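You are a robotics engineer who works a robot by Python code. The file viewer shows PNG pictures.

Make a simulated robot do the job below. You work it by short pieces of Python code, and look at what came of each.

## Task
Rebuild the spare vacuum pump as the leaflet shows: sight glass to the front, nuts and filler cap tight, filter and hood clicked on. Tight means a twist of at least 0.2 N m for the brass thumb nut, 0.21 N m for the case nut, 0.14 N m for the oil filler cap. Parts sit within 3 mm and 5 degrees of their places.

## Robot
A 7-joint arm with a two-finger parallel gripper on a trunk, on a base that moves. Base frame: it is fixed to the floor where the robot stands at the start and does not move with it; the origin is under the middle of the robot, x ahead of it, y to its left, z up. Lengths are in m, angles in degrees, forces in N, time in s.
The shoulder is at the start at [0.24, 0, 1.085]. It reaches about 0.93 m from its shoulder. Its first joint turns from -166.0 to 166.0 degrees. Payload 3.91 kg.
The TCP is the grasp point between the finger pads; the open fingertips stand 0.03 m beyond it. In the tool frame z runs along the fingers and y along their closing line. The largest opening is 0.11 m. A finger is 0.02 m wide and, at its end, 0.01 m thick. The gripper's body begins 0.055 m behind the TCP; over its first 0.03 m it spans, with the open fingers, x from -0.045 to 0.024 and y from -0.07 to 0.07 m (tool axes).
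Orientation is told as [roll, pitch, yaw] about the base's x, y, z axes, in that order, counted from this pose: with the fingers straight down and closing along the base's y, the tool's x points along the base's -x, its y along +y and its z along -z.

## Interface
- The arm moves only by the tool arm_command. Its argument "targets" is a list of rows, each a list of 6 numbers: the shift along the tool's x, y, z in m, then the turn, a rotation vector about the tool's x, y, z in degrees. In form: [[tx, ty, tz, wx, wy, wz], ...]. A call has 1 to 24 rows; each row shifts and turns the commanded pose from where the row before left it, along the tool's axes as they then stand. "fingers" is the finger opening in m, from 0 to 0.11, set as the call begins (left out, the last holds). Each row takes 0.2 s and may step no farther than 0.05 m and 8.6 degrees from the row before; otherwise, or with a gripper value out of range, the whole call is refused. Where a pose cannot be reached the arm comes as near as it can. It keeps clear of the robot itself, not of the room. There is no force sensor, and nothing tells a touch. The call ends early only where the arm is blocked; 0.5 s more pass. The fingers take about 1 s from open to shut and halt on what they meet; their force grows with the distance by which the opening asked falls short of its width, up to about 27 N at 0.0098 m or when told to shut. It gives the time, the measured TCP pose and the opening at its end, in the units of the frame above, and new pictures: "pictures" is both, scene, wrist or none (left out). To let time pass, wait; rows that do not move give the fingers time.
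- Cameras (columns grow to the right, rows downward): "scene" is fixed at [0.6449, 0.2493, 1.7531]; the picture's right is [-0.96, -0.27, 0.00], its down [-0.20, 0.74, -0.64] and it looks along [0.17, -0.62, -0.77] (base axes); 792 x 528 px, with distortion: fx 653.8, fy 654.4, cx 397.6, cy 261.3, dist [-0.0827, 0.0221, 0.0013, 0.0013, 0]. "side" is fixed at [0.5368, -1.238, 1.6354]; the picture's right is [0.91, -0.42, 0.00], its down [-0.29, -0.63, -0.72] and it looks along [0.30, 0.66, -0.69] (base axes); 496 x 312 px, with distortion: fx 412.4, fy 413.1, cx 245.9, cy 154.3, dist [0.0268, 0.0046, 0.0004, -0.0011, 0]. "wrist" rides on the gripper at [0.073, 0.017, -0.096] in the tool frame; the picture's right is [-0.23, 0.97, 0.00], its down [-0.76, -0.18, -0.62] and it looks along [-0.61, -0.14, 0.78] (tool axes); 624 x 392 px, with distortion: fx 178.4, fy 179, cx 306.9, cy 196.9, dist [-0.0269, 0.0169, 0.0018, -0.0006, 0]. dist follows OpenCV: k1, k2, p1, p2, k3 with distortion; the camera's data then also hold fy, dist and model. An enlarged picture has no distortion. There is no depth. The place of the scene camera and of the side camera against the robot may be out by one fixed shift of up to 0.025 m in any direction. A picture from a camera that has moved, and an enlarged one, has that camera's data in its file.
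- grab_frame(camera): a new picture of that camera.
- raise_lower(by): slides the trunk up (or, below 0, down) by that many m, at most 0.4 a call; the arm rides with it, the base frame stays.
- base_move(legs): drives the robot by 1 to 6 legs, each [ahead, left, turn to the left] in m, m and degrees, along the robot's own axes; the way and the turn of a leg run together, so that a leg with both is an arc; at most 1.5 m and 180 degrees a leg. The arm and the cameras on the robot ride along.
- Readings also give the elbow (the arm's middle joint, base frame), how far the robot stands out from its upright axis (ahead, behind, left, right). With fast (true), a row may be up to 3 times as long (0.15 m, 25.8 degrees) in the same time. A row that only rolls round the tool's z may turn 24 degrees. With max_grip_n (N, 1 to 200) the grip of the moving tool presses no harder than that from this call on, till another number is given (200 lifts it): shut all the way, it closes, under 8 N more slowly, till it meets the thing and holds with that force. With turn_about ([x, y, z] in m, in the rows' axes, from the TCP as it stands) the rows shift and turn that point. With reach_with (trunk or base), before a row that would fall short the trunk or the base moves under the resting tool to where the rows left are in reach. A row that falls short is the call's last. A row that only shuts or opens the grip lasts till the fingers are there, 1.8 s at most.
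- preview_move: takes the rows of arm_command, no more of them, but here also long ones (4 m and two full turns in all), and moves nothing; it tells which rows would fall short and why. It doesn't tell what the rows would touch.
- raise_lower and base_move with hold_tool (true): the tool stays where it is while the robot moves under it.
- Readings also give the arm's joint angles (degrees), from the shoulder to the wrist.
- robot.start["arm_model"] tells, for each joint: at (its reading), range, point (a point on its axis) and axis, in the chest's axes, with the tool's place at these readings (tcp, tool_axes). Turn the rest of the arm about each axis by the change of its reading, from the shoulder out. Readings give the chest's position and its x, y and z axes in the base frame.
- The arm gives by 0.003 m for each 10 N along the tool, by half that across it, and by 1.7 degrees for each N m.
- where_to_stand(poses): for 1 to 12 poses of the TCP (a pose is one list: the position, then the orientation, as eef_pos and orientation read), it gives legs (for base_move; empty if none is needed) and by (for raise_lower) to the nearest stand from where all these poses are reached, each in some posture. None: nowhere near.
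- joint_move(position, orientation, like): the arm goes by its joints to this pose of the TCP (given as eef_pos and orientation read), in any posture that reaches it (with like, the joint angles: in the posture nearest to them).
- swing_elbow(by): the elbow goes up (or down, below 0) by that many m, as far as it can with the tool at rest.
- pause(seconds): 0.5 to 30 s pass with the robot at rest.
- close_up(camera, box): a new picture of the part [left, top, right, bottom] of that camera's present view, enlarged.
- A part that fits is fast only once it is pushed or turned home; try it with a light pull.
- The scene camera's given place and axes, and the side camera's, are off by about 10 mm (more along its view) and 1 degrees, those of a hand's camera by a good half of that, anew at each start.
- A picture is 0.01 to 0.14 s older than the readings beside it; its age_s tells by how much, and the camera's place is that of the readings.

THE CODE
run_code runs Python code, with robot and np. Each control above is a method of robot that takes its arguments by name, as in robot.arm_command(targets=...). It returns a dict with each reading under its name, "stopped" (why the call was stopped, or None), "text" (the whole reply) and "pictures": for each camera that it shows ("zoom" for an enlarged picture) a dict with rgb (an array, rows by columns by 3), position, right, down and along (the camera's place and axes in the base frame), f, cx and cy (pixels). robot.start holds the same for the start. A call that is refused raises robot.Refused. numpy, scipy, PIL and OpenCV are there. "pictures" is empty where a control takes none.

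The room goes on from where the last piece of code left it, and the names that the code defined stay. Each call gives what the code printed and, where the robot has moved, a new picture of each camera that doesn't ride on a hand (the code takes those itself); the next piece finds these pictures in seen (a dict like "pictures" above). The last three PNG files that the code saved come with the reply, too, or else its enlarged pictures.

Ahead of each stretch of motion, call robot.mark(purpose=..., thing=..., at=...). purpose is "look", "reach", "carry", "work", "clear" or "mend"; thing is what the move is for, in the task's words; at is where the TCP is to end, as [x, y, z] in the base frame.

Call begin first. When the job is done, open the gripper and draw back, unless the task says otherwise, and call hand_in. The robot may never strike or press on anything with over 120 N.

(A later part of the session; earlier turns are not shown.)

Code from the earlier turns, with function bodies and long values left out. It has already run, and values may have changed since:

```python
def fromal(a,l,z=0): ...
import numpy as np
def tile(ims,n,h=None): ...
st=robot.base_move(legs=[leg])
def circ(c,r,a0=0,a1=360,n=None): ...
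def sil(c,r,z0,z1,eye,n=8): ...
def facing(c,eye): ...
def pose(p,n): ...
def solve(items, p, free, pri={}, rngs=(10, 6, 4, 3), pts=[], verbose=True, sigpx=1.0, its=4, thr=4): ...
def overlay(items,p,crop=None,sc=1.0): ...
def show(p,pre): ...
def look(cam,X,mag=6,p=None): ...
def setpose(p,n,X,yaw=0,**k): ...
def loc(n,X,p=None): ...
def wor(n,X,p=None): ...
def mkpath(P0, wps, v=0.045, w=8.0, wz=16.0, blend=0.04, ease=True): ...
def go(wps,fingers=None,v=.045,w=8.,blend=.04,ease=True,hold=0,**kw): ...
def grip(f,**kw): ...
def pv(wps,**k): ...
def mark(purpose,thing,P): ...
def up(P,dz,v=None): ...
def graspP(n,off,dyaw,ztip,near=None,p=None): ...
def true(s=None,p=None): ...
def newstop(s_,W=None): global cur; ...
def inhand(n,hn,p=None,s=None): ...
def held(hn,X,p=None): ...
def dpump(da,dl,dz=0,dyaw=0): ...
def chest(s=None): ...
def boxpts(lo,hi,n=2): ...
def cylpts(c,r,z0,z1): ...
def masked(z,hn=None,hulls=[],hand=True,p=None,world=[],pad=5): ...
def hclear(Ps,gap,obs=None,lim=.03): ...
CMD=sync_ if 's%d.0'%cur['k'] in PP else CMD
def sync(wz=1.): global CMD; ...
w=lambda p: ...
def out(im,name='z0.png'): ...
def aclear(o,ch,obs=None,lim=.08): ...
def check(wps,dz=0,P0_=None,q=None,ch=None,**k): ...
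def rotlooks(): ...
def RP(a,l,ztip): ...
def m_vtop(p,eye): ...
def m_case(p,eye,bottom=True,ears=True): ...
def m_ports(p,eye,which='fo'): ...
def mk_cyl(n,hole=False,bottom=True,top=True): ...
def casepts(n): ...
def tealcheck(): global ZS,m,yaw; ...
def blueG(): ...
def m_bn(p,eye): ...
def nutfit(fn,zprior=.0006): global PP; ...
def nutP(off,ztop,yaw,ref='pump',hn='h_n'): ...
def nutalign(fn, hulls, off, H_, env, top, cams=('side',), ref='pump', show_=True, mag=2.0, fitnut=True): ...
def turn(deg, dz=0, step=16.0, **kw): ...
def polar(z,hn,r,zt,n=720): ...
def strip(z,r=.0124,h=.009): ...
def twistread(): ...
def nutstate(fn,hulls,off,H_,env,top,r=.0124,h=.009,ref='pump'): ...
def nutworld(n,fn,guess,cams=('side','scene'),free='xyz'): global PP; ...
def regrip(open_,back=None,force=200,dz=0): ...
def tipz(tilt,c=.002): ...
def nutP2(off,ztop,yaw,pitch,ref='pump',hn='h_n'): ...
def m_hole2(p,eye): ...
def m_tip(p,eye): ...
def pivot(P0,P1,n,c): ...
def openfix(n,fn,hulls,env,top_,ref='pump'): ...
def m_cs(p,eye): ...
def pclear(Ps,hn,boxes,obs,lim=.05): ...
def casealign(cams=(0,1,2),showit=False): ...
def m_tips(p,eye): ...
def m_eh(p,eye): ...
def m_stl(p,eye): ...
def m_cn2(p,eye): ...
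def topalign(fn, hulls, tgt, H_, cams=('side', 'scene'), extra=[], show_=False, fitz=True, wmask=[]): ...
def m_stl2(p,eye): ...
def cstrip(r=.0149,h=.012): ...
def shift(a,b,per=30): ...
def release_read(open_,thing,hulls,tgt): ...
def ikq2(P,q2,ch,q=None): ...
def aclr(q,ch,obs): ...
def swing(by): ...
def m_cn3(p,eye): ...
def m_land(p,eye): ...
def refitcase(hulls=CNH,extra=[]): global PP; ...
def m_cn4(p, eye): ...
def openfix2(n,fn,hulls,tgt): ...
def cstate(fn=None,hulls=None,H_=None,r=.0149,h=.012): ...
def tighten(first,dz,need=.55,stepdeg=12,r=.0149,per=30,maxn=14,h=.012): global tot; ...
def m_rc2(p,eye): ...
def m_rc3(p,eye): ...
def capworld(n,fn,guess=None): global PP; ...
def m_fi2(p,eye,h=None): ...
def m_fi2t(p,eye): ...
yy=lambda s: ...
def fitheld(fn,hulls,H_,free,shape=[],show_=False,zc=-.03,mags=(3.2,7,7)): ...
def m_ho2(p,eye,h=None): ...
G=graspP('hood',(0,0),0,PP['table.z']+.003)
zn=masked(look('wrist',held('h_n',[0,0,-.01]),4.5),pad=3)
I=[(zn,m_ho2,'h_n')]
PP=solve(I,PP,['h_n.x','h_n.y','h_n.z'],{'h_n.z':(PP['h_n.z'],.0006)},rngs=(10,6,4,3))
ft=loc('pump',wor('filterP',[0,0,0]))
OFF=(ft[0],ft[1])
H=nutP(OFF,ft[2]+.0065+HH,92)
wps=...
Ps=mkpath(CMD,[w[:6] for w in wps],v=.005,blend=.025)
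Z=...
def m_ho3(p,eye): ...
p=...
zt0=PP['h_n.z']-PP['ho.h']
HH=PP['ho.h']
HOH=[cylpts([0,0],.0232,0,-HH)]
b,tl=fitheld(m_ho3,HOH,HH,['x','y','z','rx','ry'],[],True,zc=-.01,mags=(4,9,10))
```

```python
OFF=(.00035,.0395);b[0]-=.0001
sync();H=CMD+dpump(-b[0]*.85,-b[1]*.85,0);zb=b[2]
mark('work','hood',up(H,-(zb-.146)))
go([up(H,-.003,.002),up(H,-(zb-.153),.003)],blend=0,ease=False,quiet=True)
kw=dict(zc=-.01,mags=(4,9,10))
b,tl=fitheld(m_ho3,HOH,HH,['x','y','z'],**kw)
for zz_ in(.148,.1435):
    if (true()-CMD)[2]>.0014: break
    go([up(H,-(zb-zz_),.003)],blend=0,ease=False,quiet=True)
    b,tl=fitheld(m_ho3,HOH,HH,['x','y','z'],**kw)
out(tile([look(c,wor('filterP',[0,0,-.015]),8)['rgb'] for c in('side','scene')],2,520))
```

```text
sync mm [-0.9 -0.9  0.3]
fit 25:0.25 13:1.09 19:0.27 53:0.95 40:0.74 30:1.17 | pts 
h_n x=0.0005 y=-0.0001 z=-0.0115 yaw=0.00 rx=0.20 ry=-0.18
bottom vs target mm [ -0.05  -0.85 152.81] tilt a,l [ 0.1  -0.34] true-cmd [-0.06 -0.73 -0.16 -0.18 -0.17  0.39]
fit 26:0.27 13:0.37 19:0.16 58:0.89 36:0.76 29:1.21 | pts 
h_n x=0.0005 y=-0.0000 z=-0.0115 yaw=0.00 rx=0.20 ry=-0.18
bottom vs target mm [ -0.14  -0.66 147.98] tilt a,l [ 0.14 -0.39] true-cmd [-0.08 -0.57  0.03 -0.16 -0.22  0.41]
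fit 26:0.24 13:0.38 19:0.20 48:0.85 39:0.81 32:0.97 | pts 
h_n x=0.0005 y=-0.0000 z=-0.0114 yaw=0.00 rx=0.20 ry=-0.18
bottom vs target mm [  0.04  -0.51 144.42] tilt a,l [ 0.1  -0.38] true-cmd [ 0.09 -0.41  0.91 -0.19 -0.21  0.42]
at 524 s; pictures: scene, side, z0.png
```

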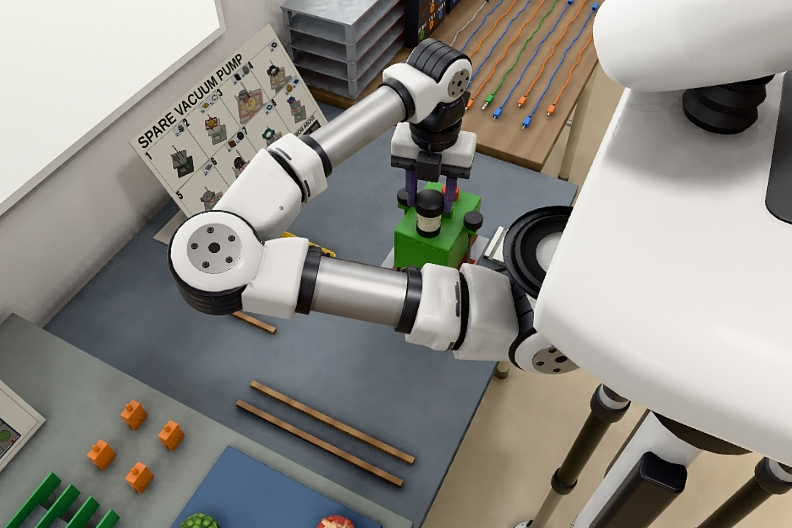

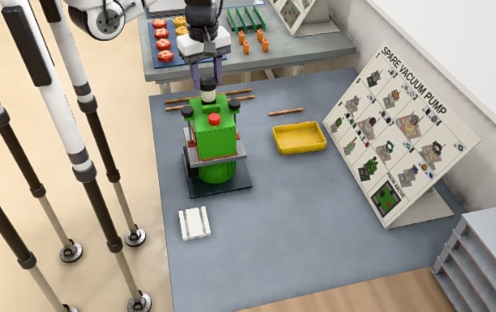

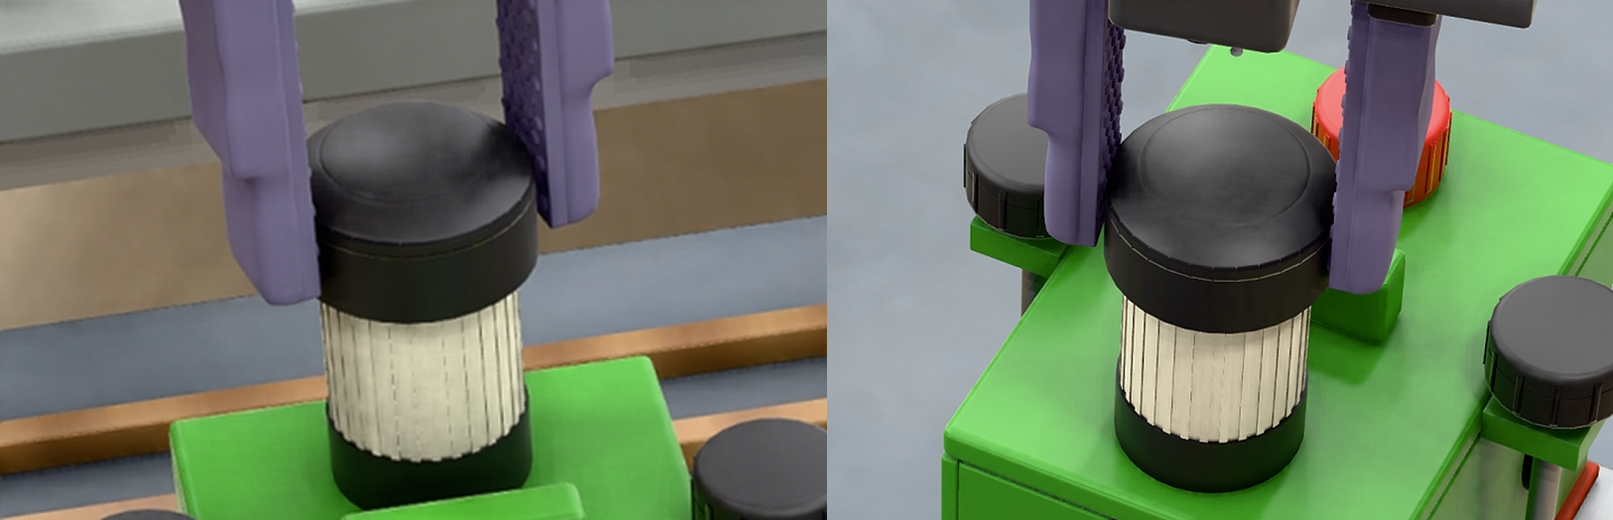

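```python
b0=b.copy()
go([up(CMD+dpump(0,.0004),-.0065,.002)],blend=0,ease=False,quiet=True)
b,tl=fitheld(m_ho3,HOH,HH,['x','y','z'],show_=True,**kw);print(st['stopped'],'sank mm',(b0[2]-b[2])*1e3)
```

```text
fit 26:0.21 7:2.14 5:0.42 57:1.47 25:2.41 25:1.71 | pts 
h_n x=0.0004 y=-0.0000 z=-0.0112 yaw=0.00 rx=0.20 ry=-0.18
bottom vs target mm [ -0.62   0.56 142.01] tilt a,l [ 0.   -0.26] true-cmd [-0.43  0.54  4.76 -0.26 -0.07  0.44]
None sank mm 2.4090485682481955
at 525 s; pictures: scene, side, z0.png
```

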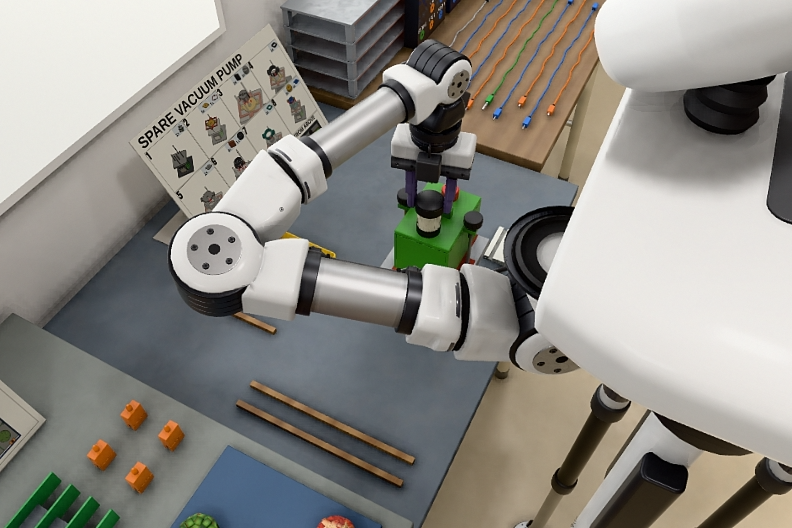

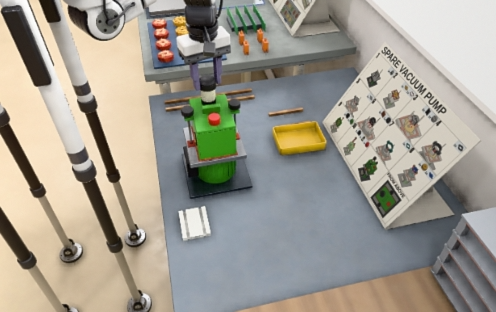

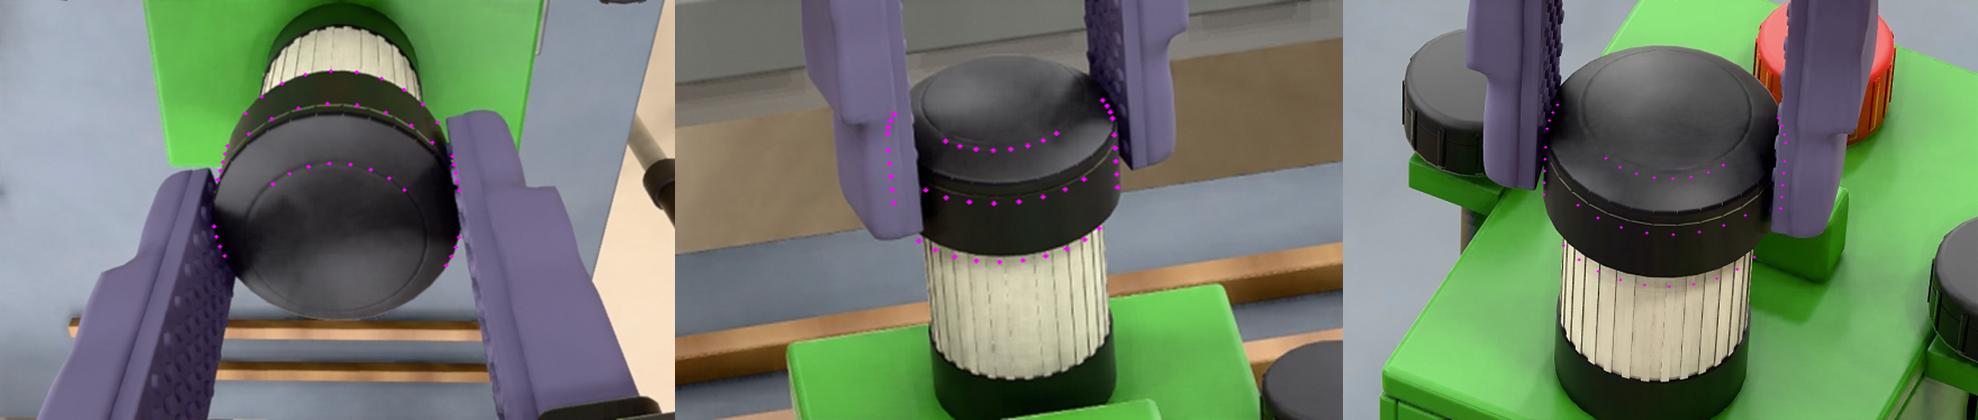

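```python
k=cur['k'];PP['s%d.2'%k]+=.0024
b,tl=fitheld(m_ho3,HOH,HH,['x','y','z'],show_=True,**kw);print('sank mm',(b0[2]-b[2])*1e3,st['eef_pos'],np.round(CMD,4))
```

```text
fit 26:0.19 13:0.28 19:0.21 55:0.93 41:0.70 29:1.12 | pts 
h_n x=0.0004 y=-0.0000 z=-0.0113 yaw=0.00 rx=0.20 ry=-0.18
bottom vs target mm [ -0.17   0.16 143.6 ] tilt a,l [-0.01 -0.24] true-cmd [-0.08  0.02  6.45 -0.26 -0.05  0.45]
sank mm 0.8163087629227128 [0.7933, -0.4514, 1.0738] [ 0.7928 -0.4501  1.0685  0.      0.     92.    ]
at 525 s; pictures: z0.png
```

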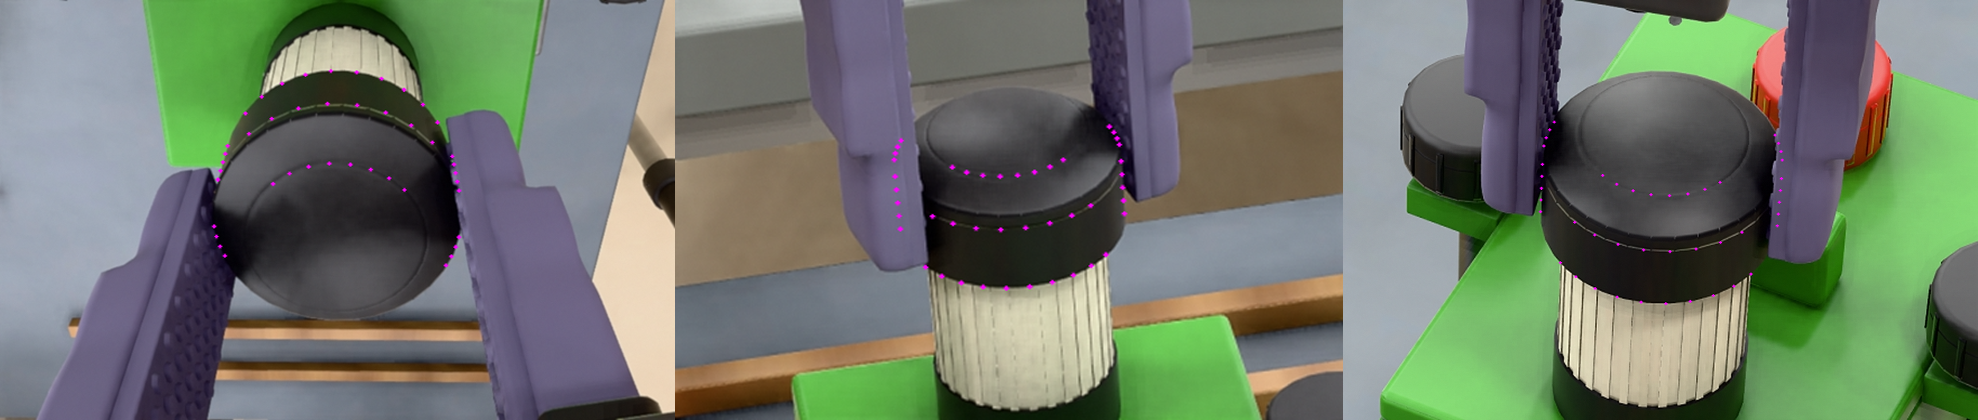

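```python
b0=b.copy();P=CMD.copy();P[2]=true()[2]+.0021
go([np.r_[P,.003]],blend=0,ease=False,quiet=True)
b,tl=fitheld(m_ho3,HOH,HH,['x','y','z'],show_=True,**kw);print(st['stopped'],'rose mm',(b[2]-b0[2])*1e3,st['eef_pos'],np.round(CMD,4))
```

```text
fit 25:0.19 14:0.26 19:0.22 47:1.04 42:0.86 32:1.02 | pts 
h_n x=0.0005 y=-0.0000 z=-0.0115 yaw=0.00 rx=0.20 ry=-0.18
bottom vs target mm [ -0.12   0.14 143.59] tilt a,l [ 0.25 -0.47] true-cmd [ 0.09 -0.25 -1.92 -0.06 -0.33  0.41]
None rose mm -0.009796247622428922 [0.7935, -0.4515, 1.0738] [ 0.7928 -0.4501  1.077   0.      0.     92.    ]
at 526 s; pictures: scene, side, z0.png
```

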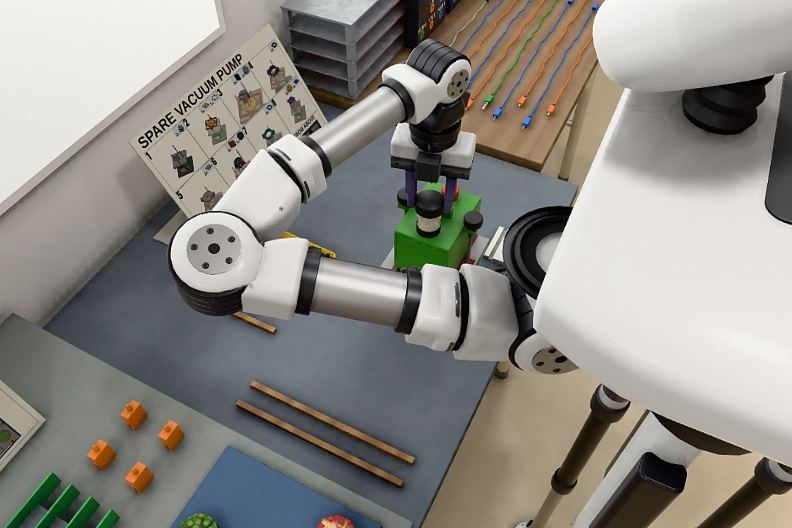

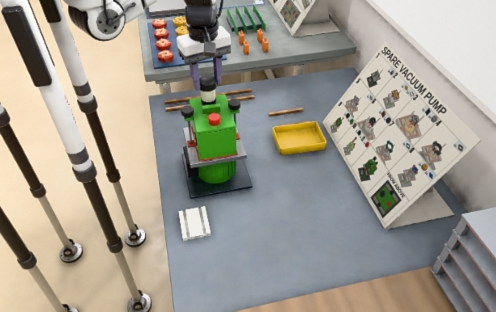

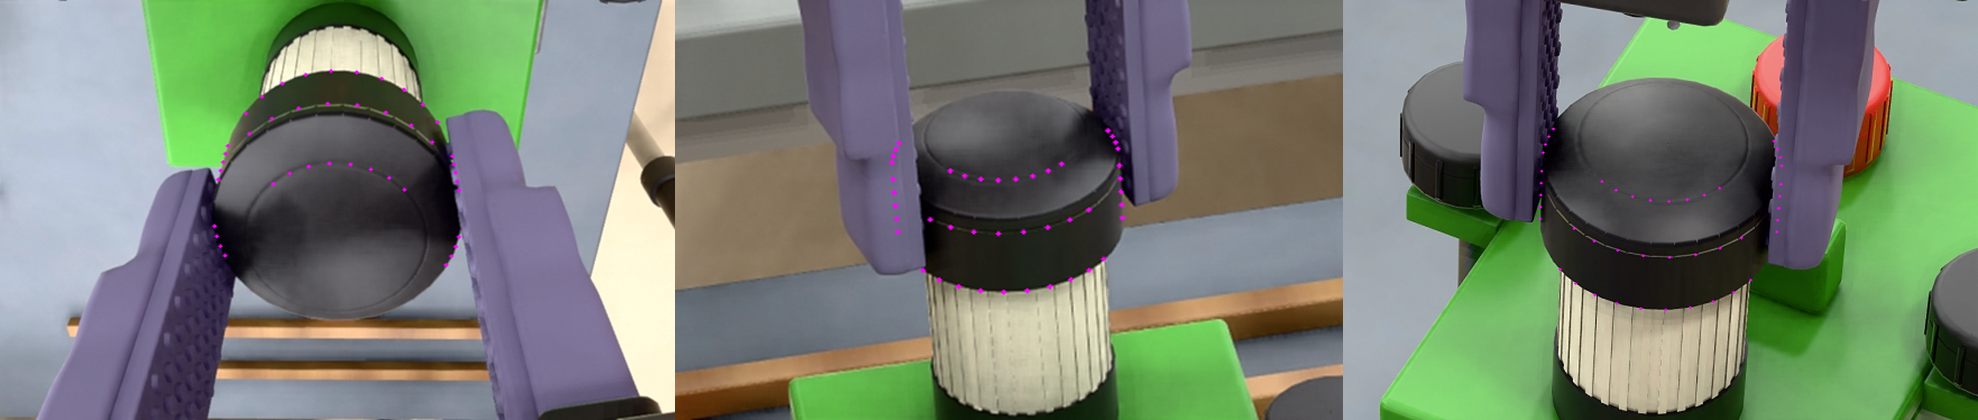

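```python
setpose(PP,'hoodP',held('h_n',[0,0,0]),0)
E=np.r_[fromal(.90,-.20,1.19),0,0,CMD[5]]
wps=[up(CMD,.06,.025),E];check(wps,blend=.03)
mark('clear','hood',E);grip(.075,quiet=True);go(wps,blend=.03);assert not st['stopped']
Z=[look('side',wor('pump',[0,0,.06]),3.2),look('scene',wor('pump',[0,0,.06]),3.4),look('wrist',wor('pump',[0,0,.1]),2.4)]
Zc=refitcase([],extra=[cylpts(wor('hoodP',[0,0,0]),.024,wor('hoodP',[0,0,0])[2],wor('caseP',[0,0,0])[2])])
for n,fn in(('hoodP',m_ho3),('redP',m_rc2),('cF',m_cn2),('cB',m_cn2)):
    I=[(masked(look(c,wor(n,[0,0,-.01]),8),pad=2),fn,n) for c in('side','scene')];p=solve(I,PP,[n+'.x',n+'.y',n+'.z'],rngs=(6,4,3),verbose=False);print(n,np.round(1e3*loc('pump',wor(n,[0,0,0],p)),1))
out(tile([z['rgb'] for z in Z],2,620))
```

```text
arm {}
  err 0.0000 qmin [-44. 100.  51. 129.  56.  97. -32.] qmax [-30. 103.  68. 136.  67. 112. -18.] end [-44. 100.  51. 129.  56. 112. -18.]
t=528.4 stopped: None | meas [ 0.8463 -0.3673  1.1912] [-0.01 -0.21 92.38] | meas-cmd mm [-0.3 -2.2  1.2] [-0.01 -0.21  0.38] | gap 0.0744 | q [-49.4, 108.0, 54.5, 128.9, 52.7, 103.8, -12.8] | chest [0.5034, -0.1944, 1.1596]
fit 68:0.29 61:0.18 | pts 
case in pump frame [ 0.06 -0.48 96.14] yaw -0.29 rx,ry 0.12 -0.09
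hoodP [  0.4  39.5 165.9]
redP [  0.  -42.3 114.5]
cF [-57.8  -0.1 115.4]
cB [ 58.   -0.1 115.4]
at 528 s; pictures: scene, side, z0.png
```

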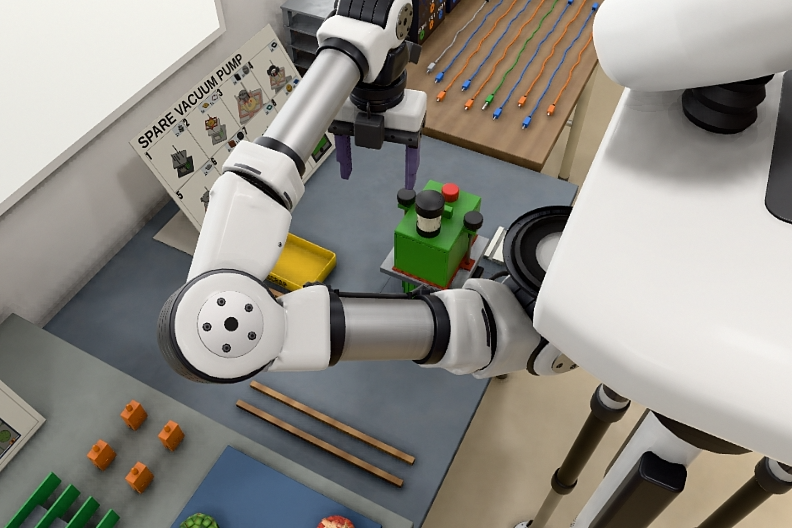

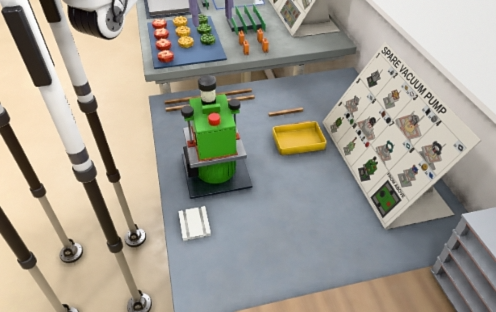

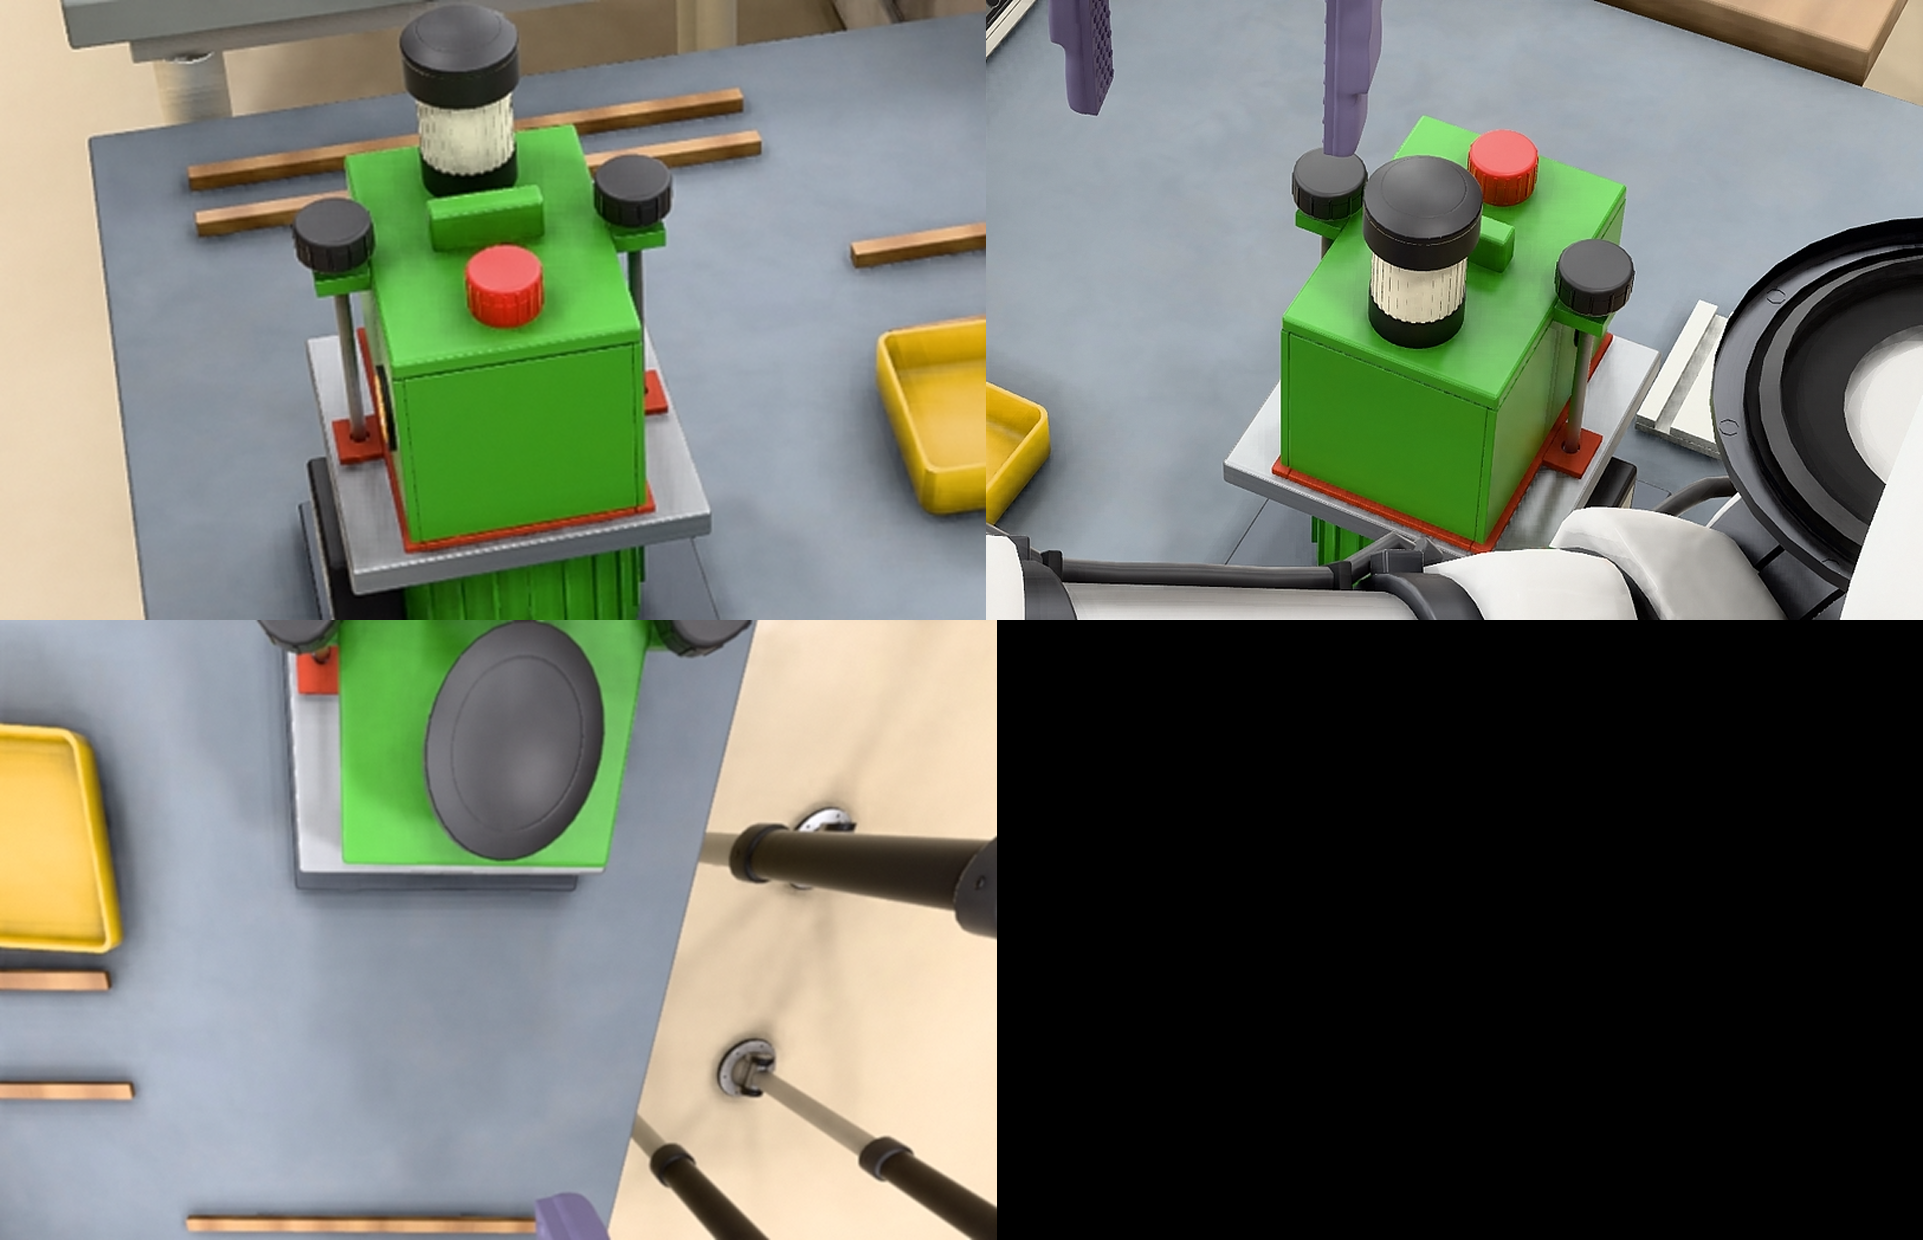

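```python
S=robot.start['pictures'];print(S.keys())
now={c:robot.grab_frame(camera=c)['pictures'][c]['rgb'] for c in('scene','side')}
out(tile([S['scene']['rgb'],now['scene']]+([S['side']['rgb'],now['side']] if 'side' in S else []),2,560))
```

```text
dict_keys(['scene', 'wrist', 'side'])
at 528 s; pictures: z0.png
```

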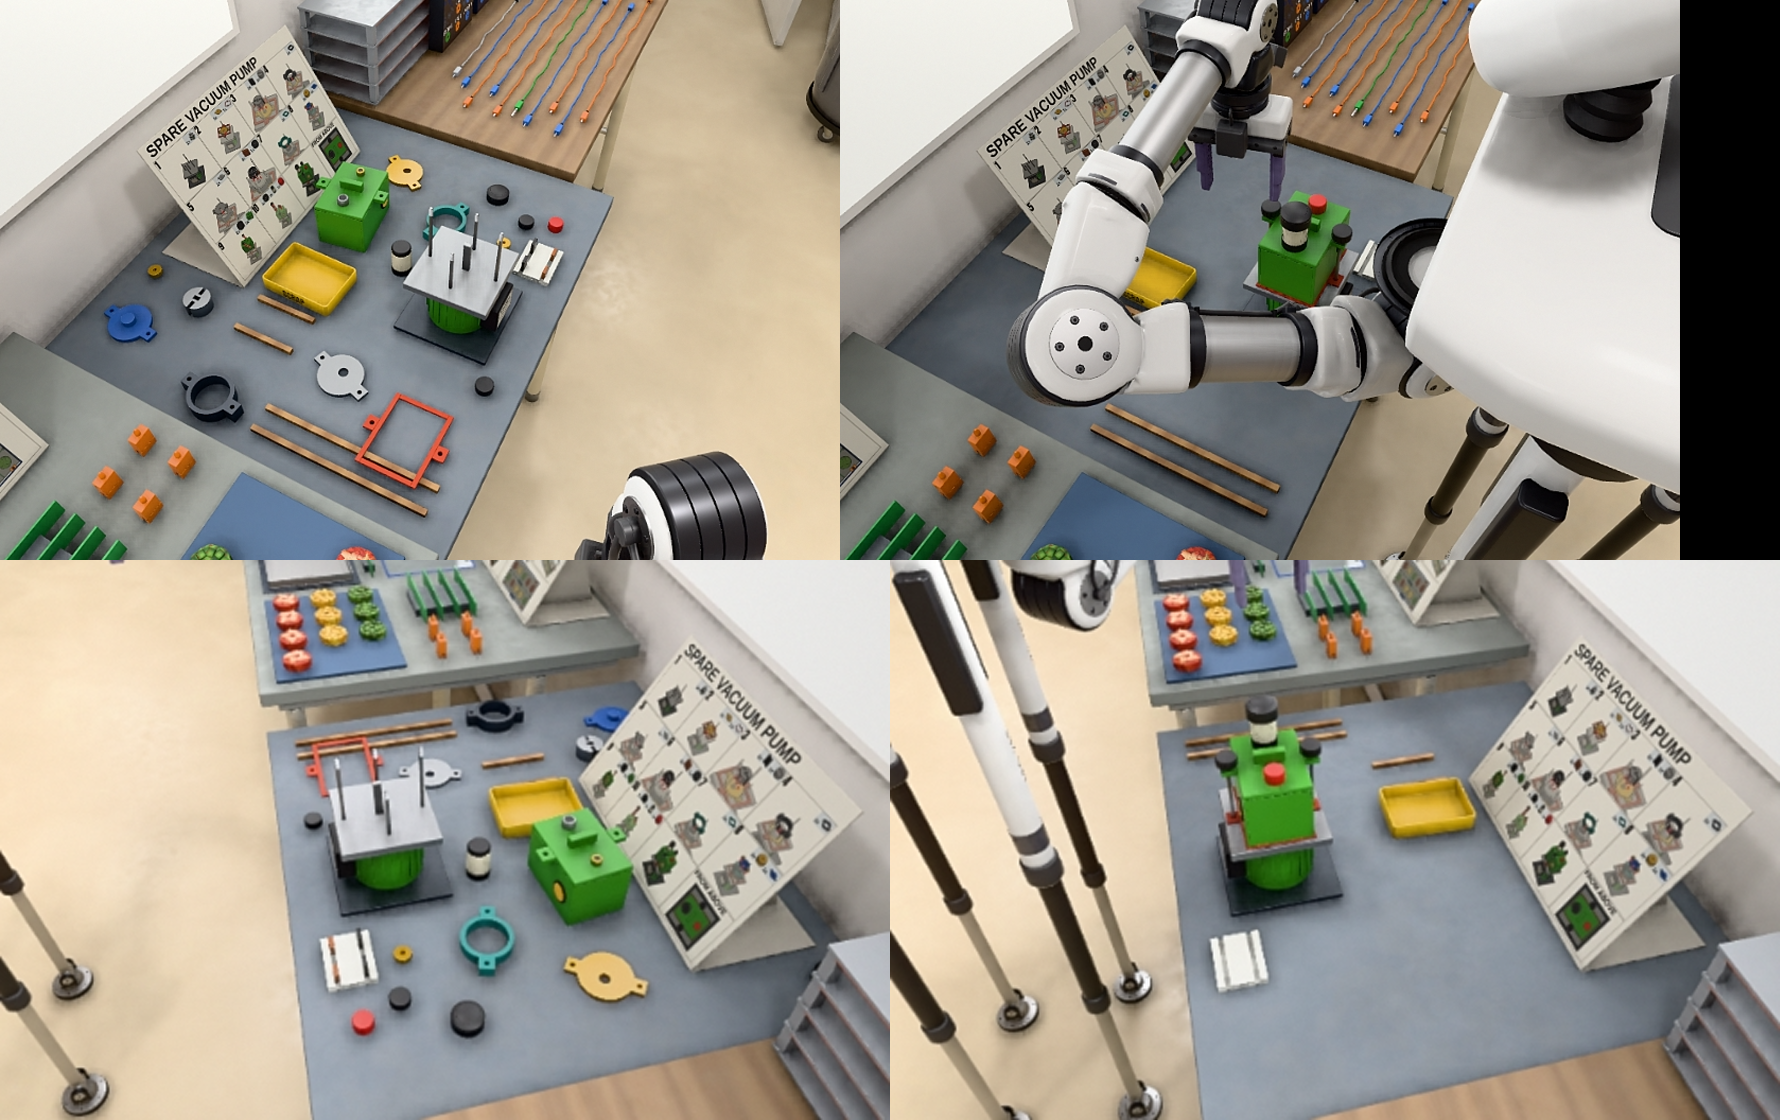

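Request:
hand_in()

```text
Handed in.
```

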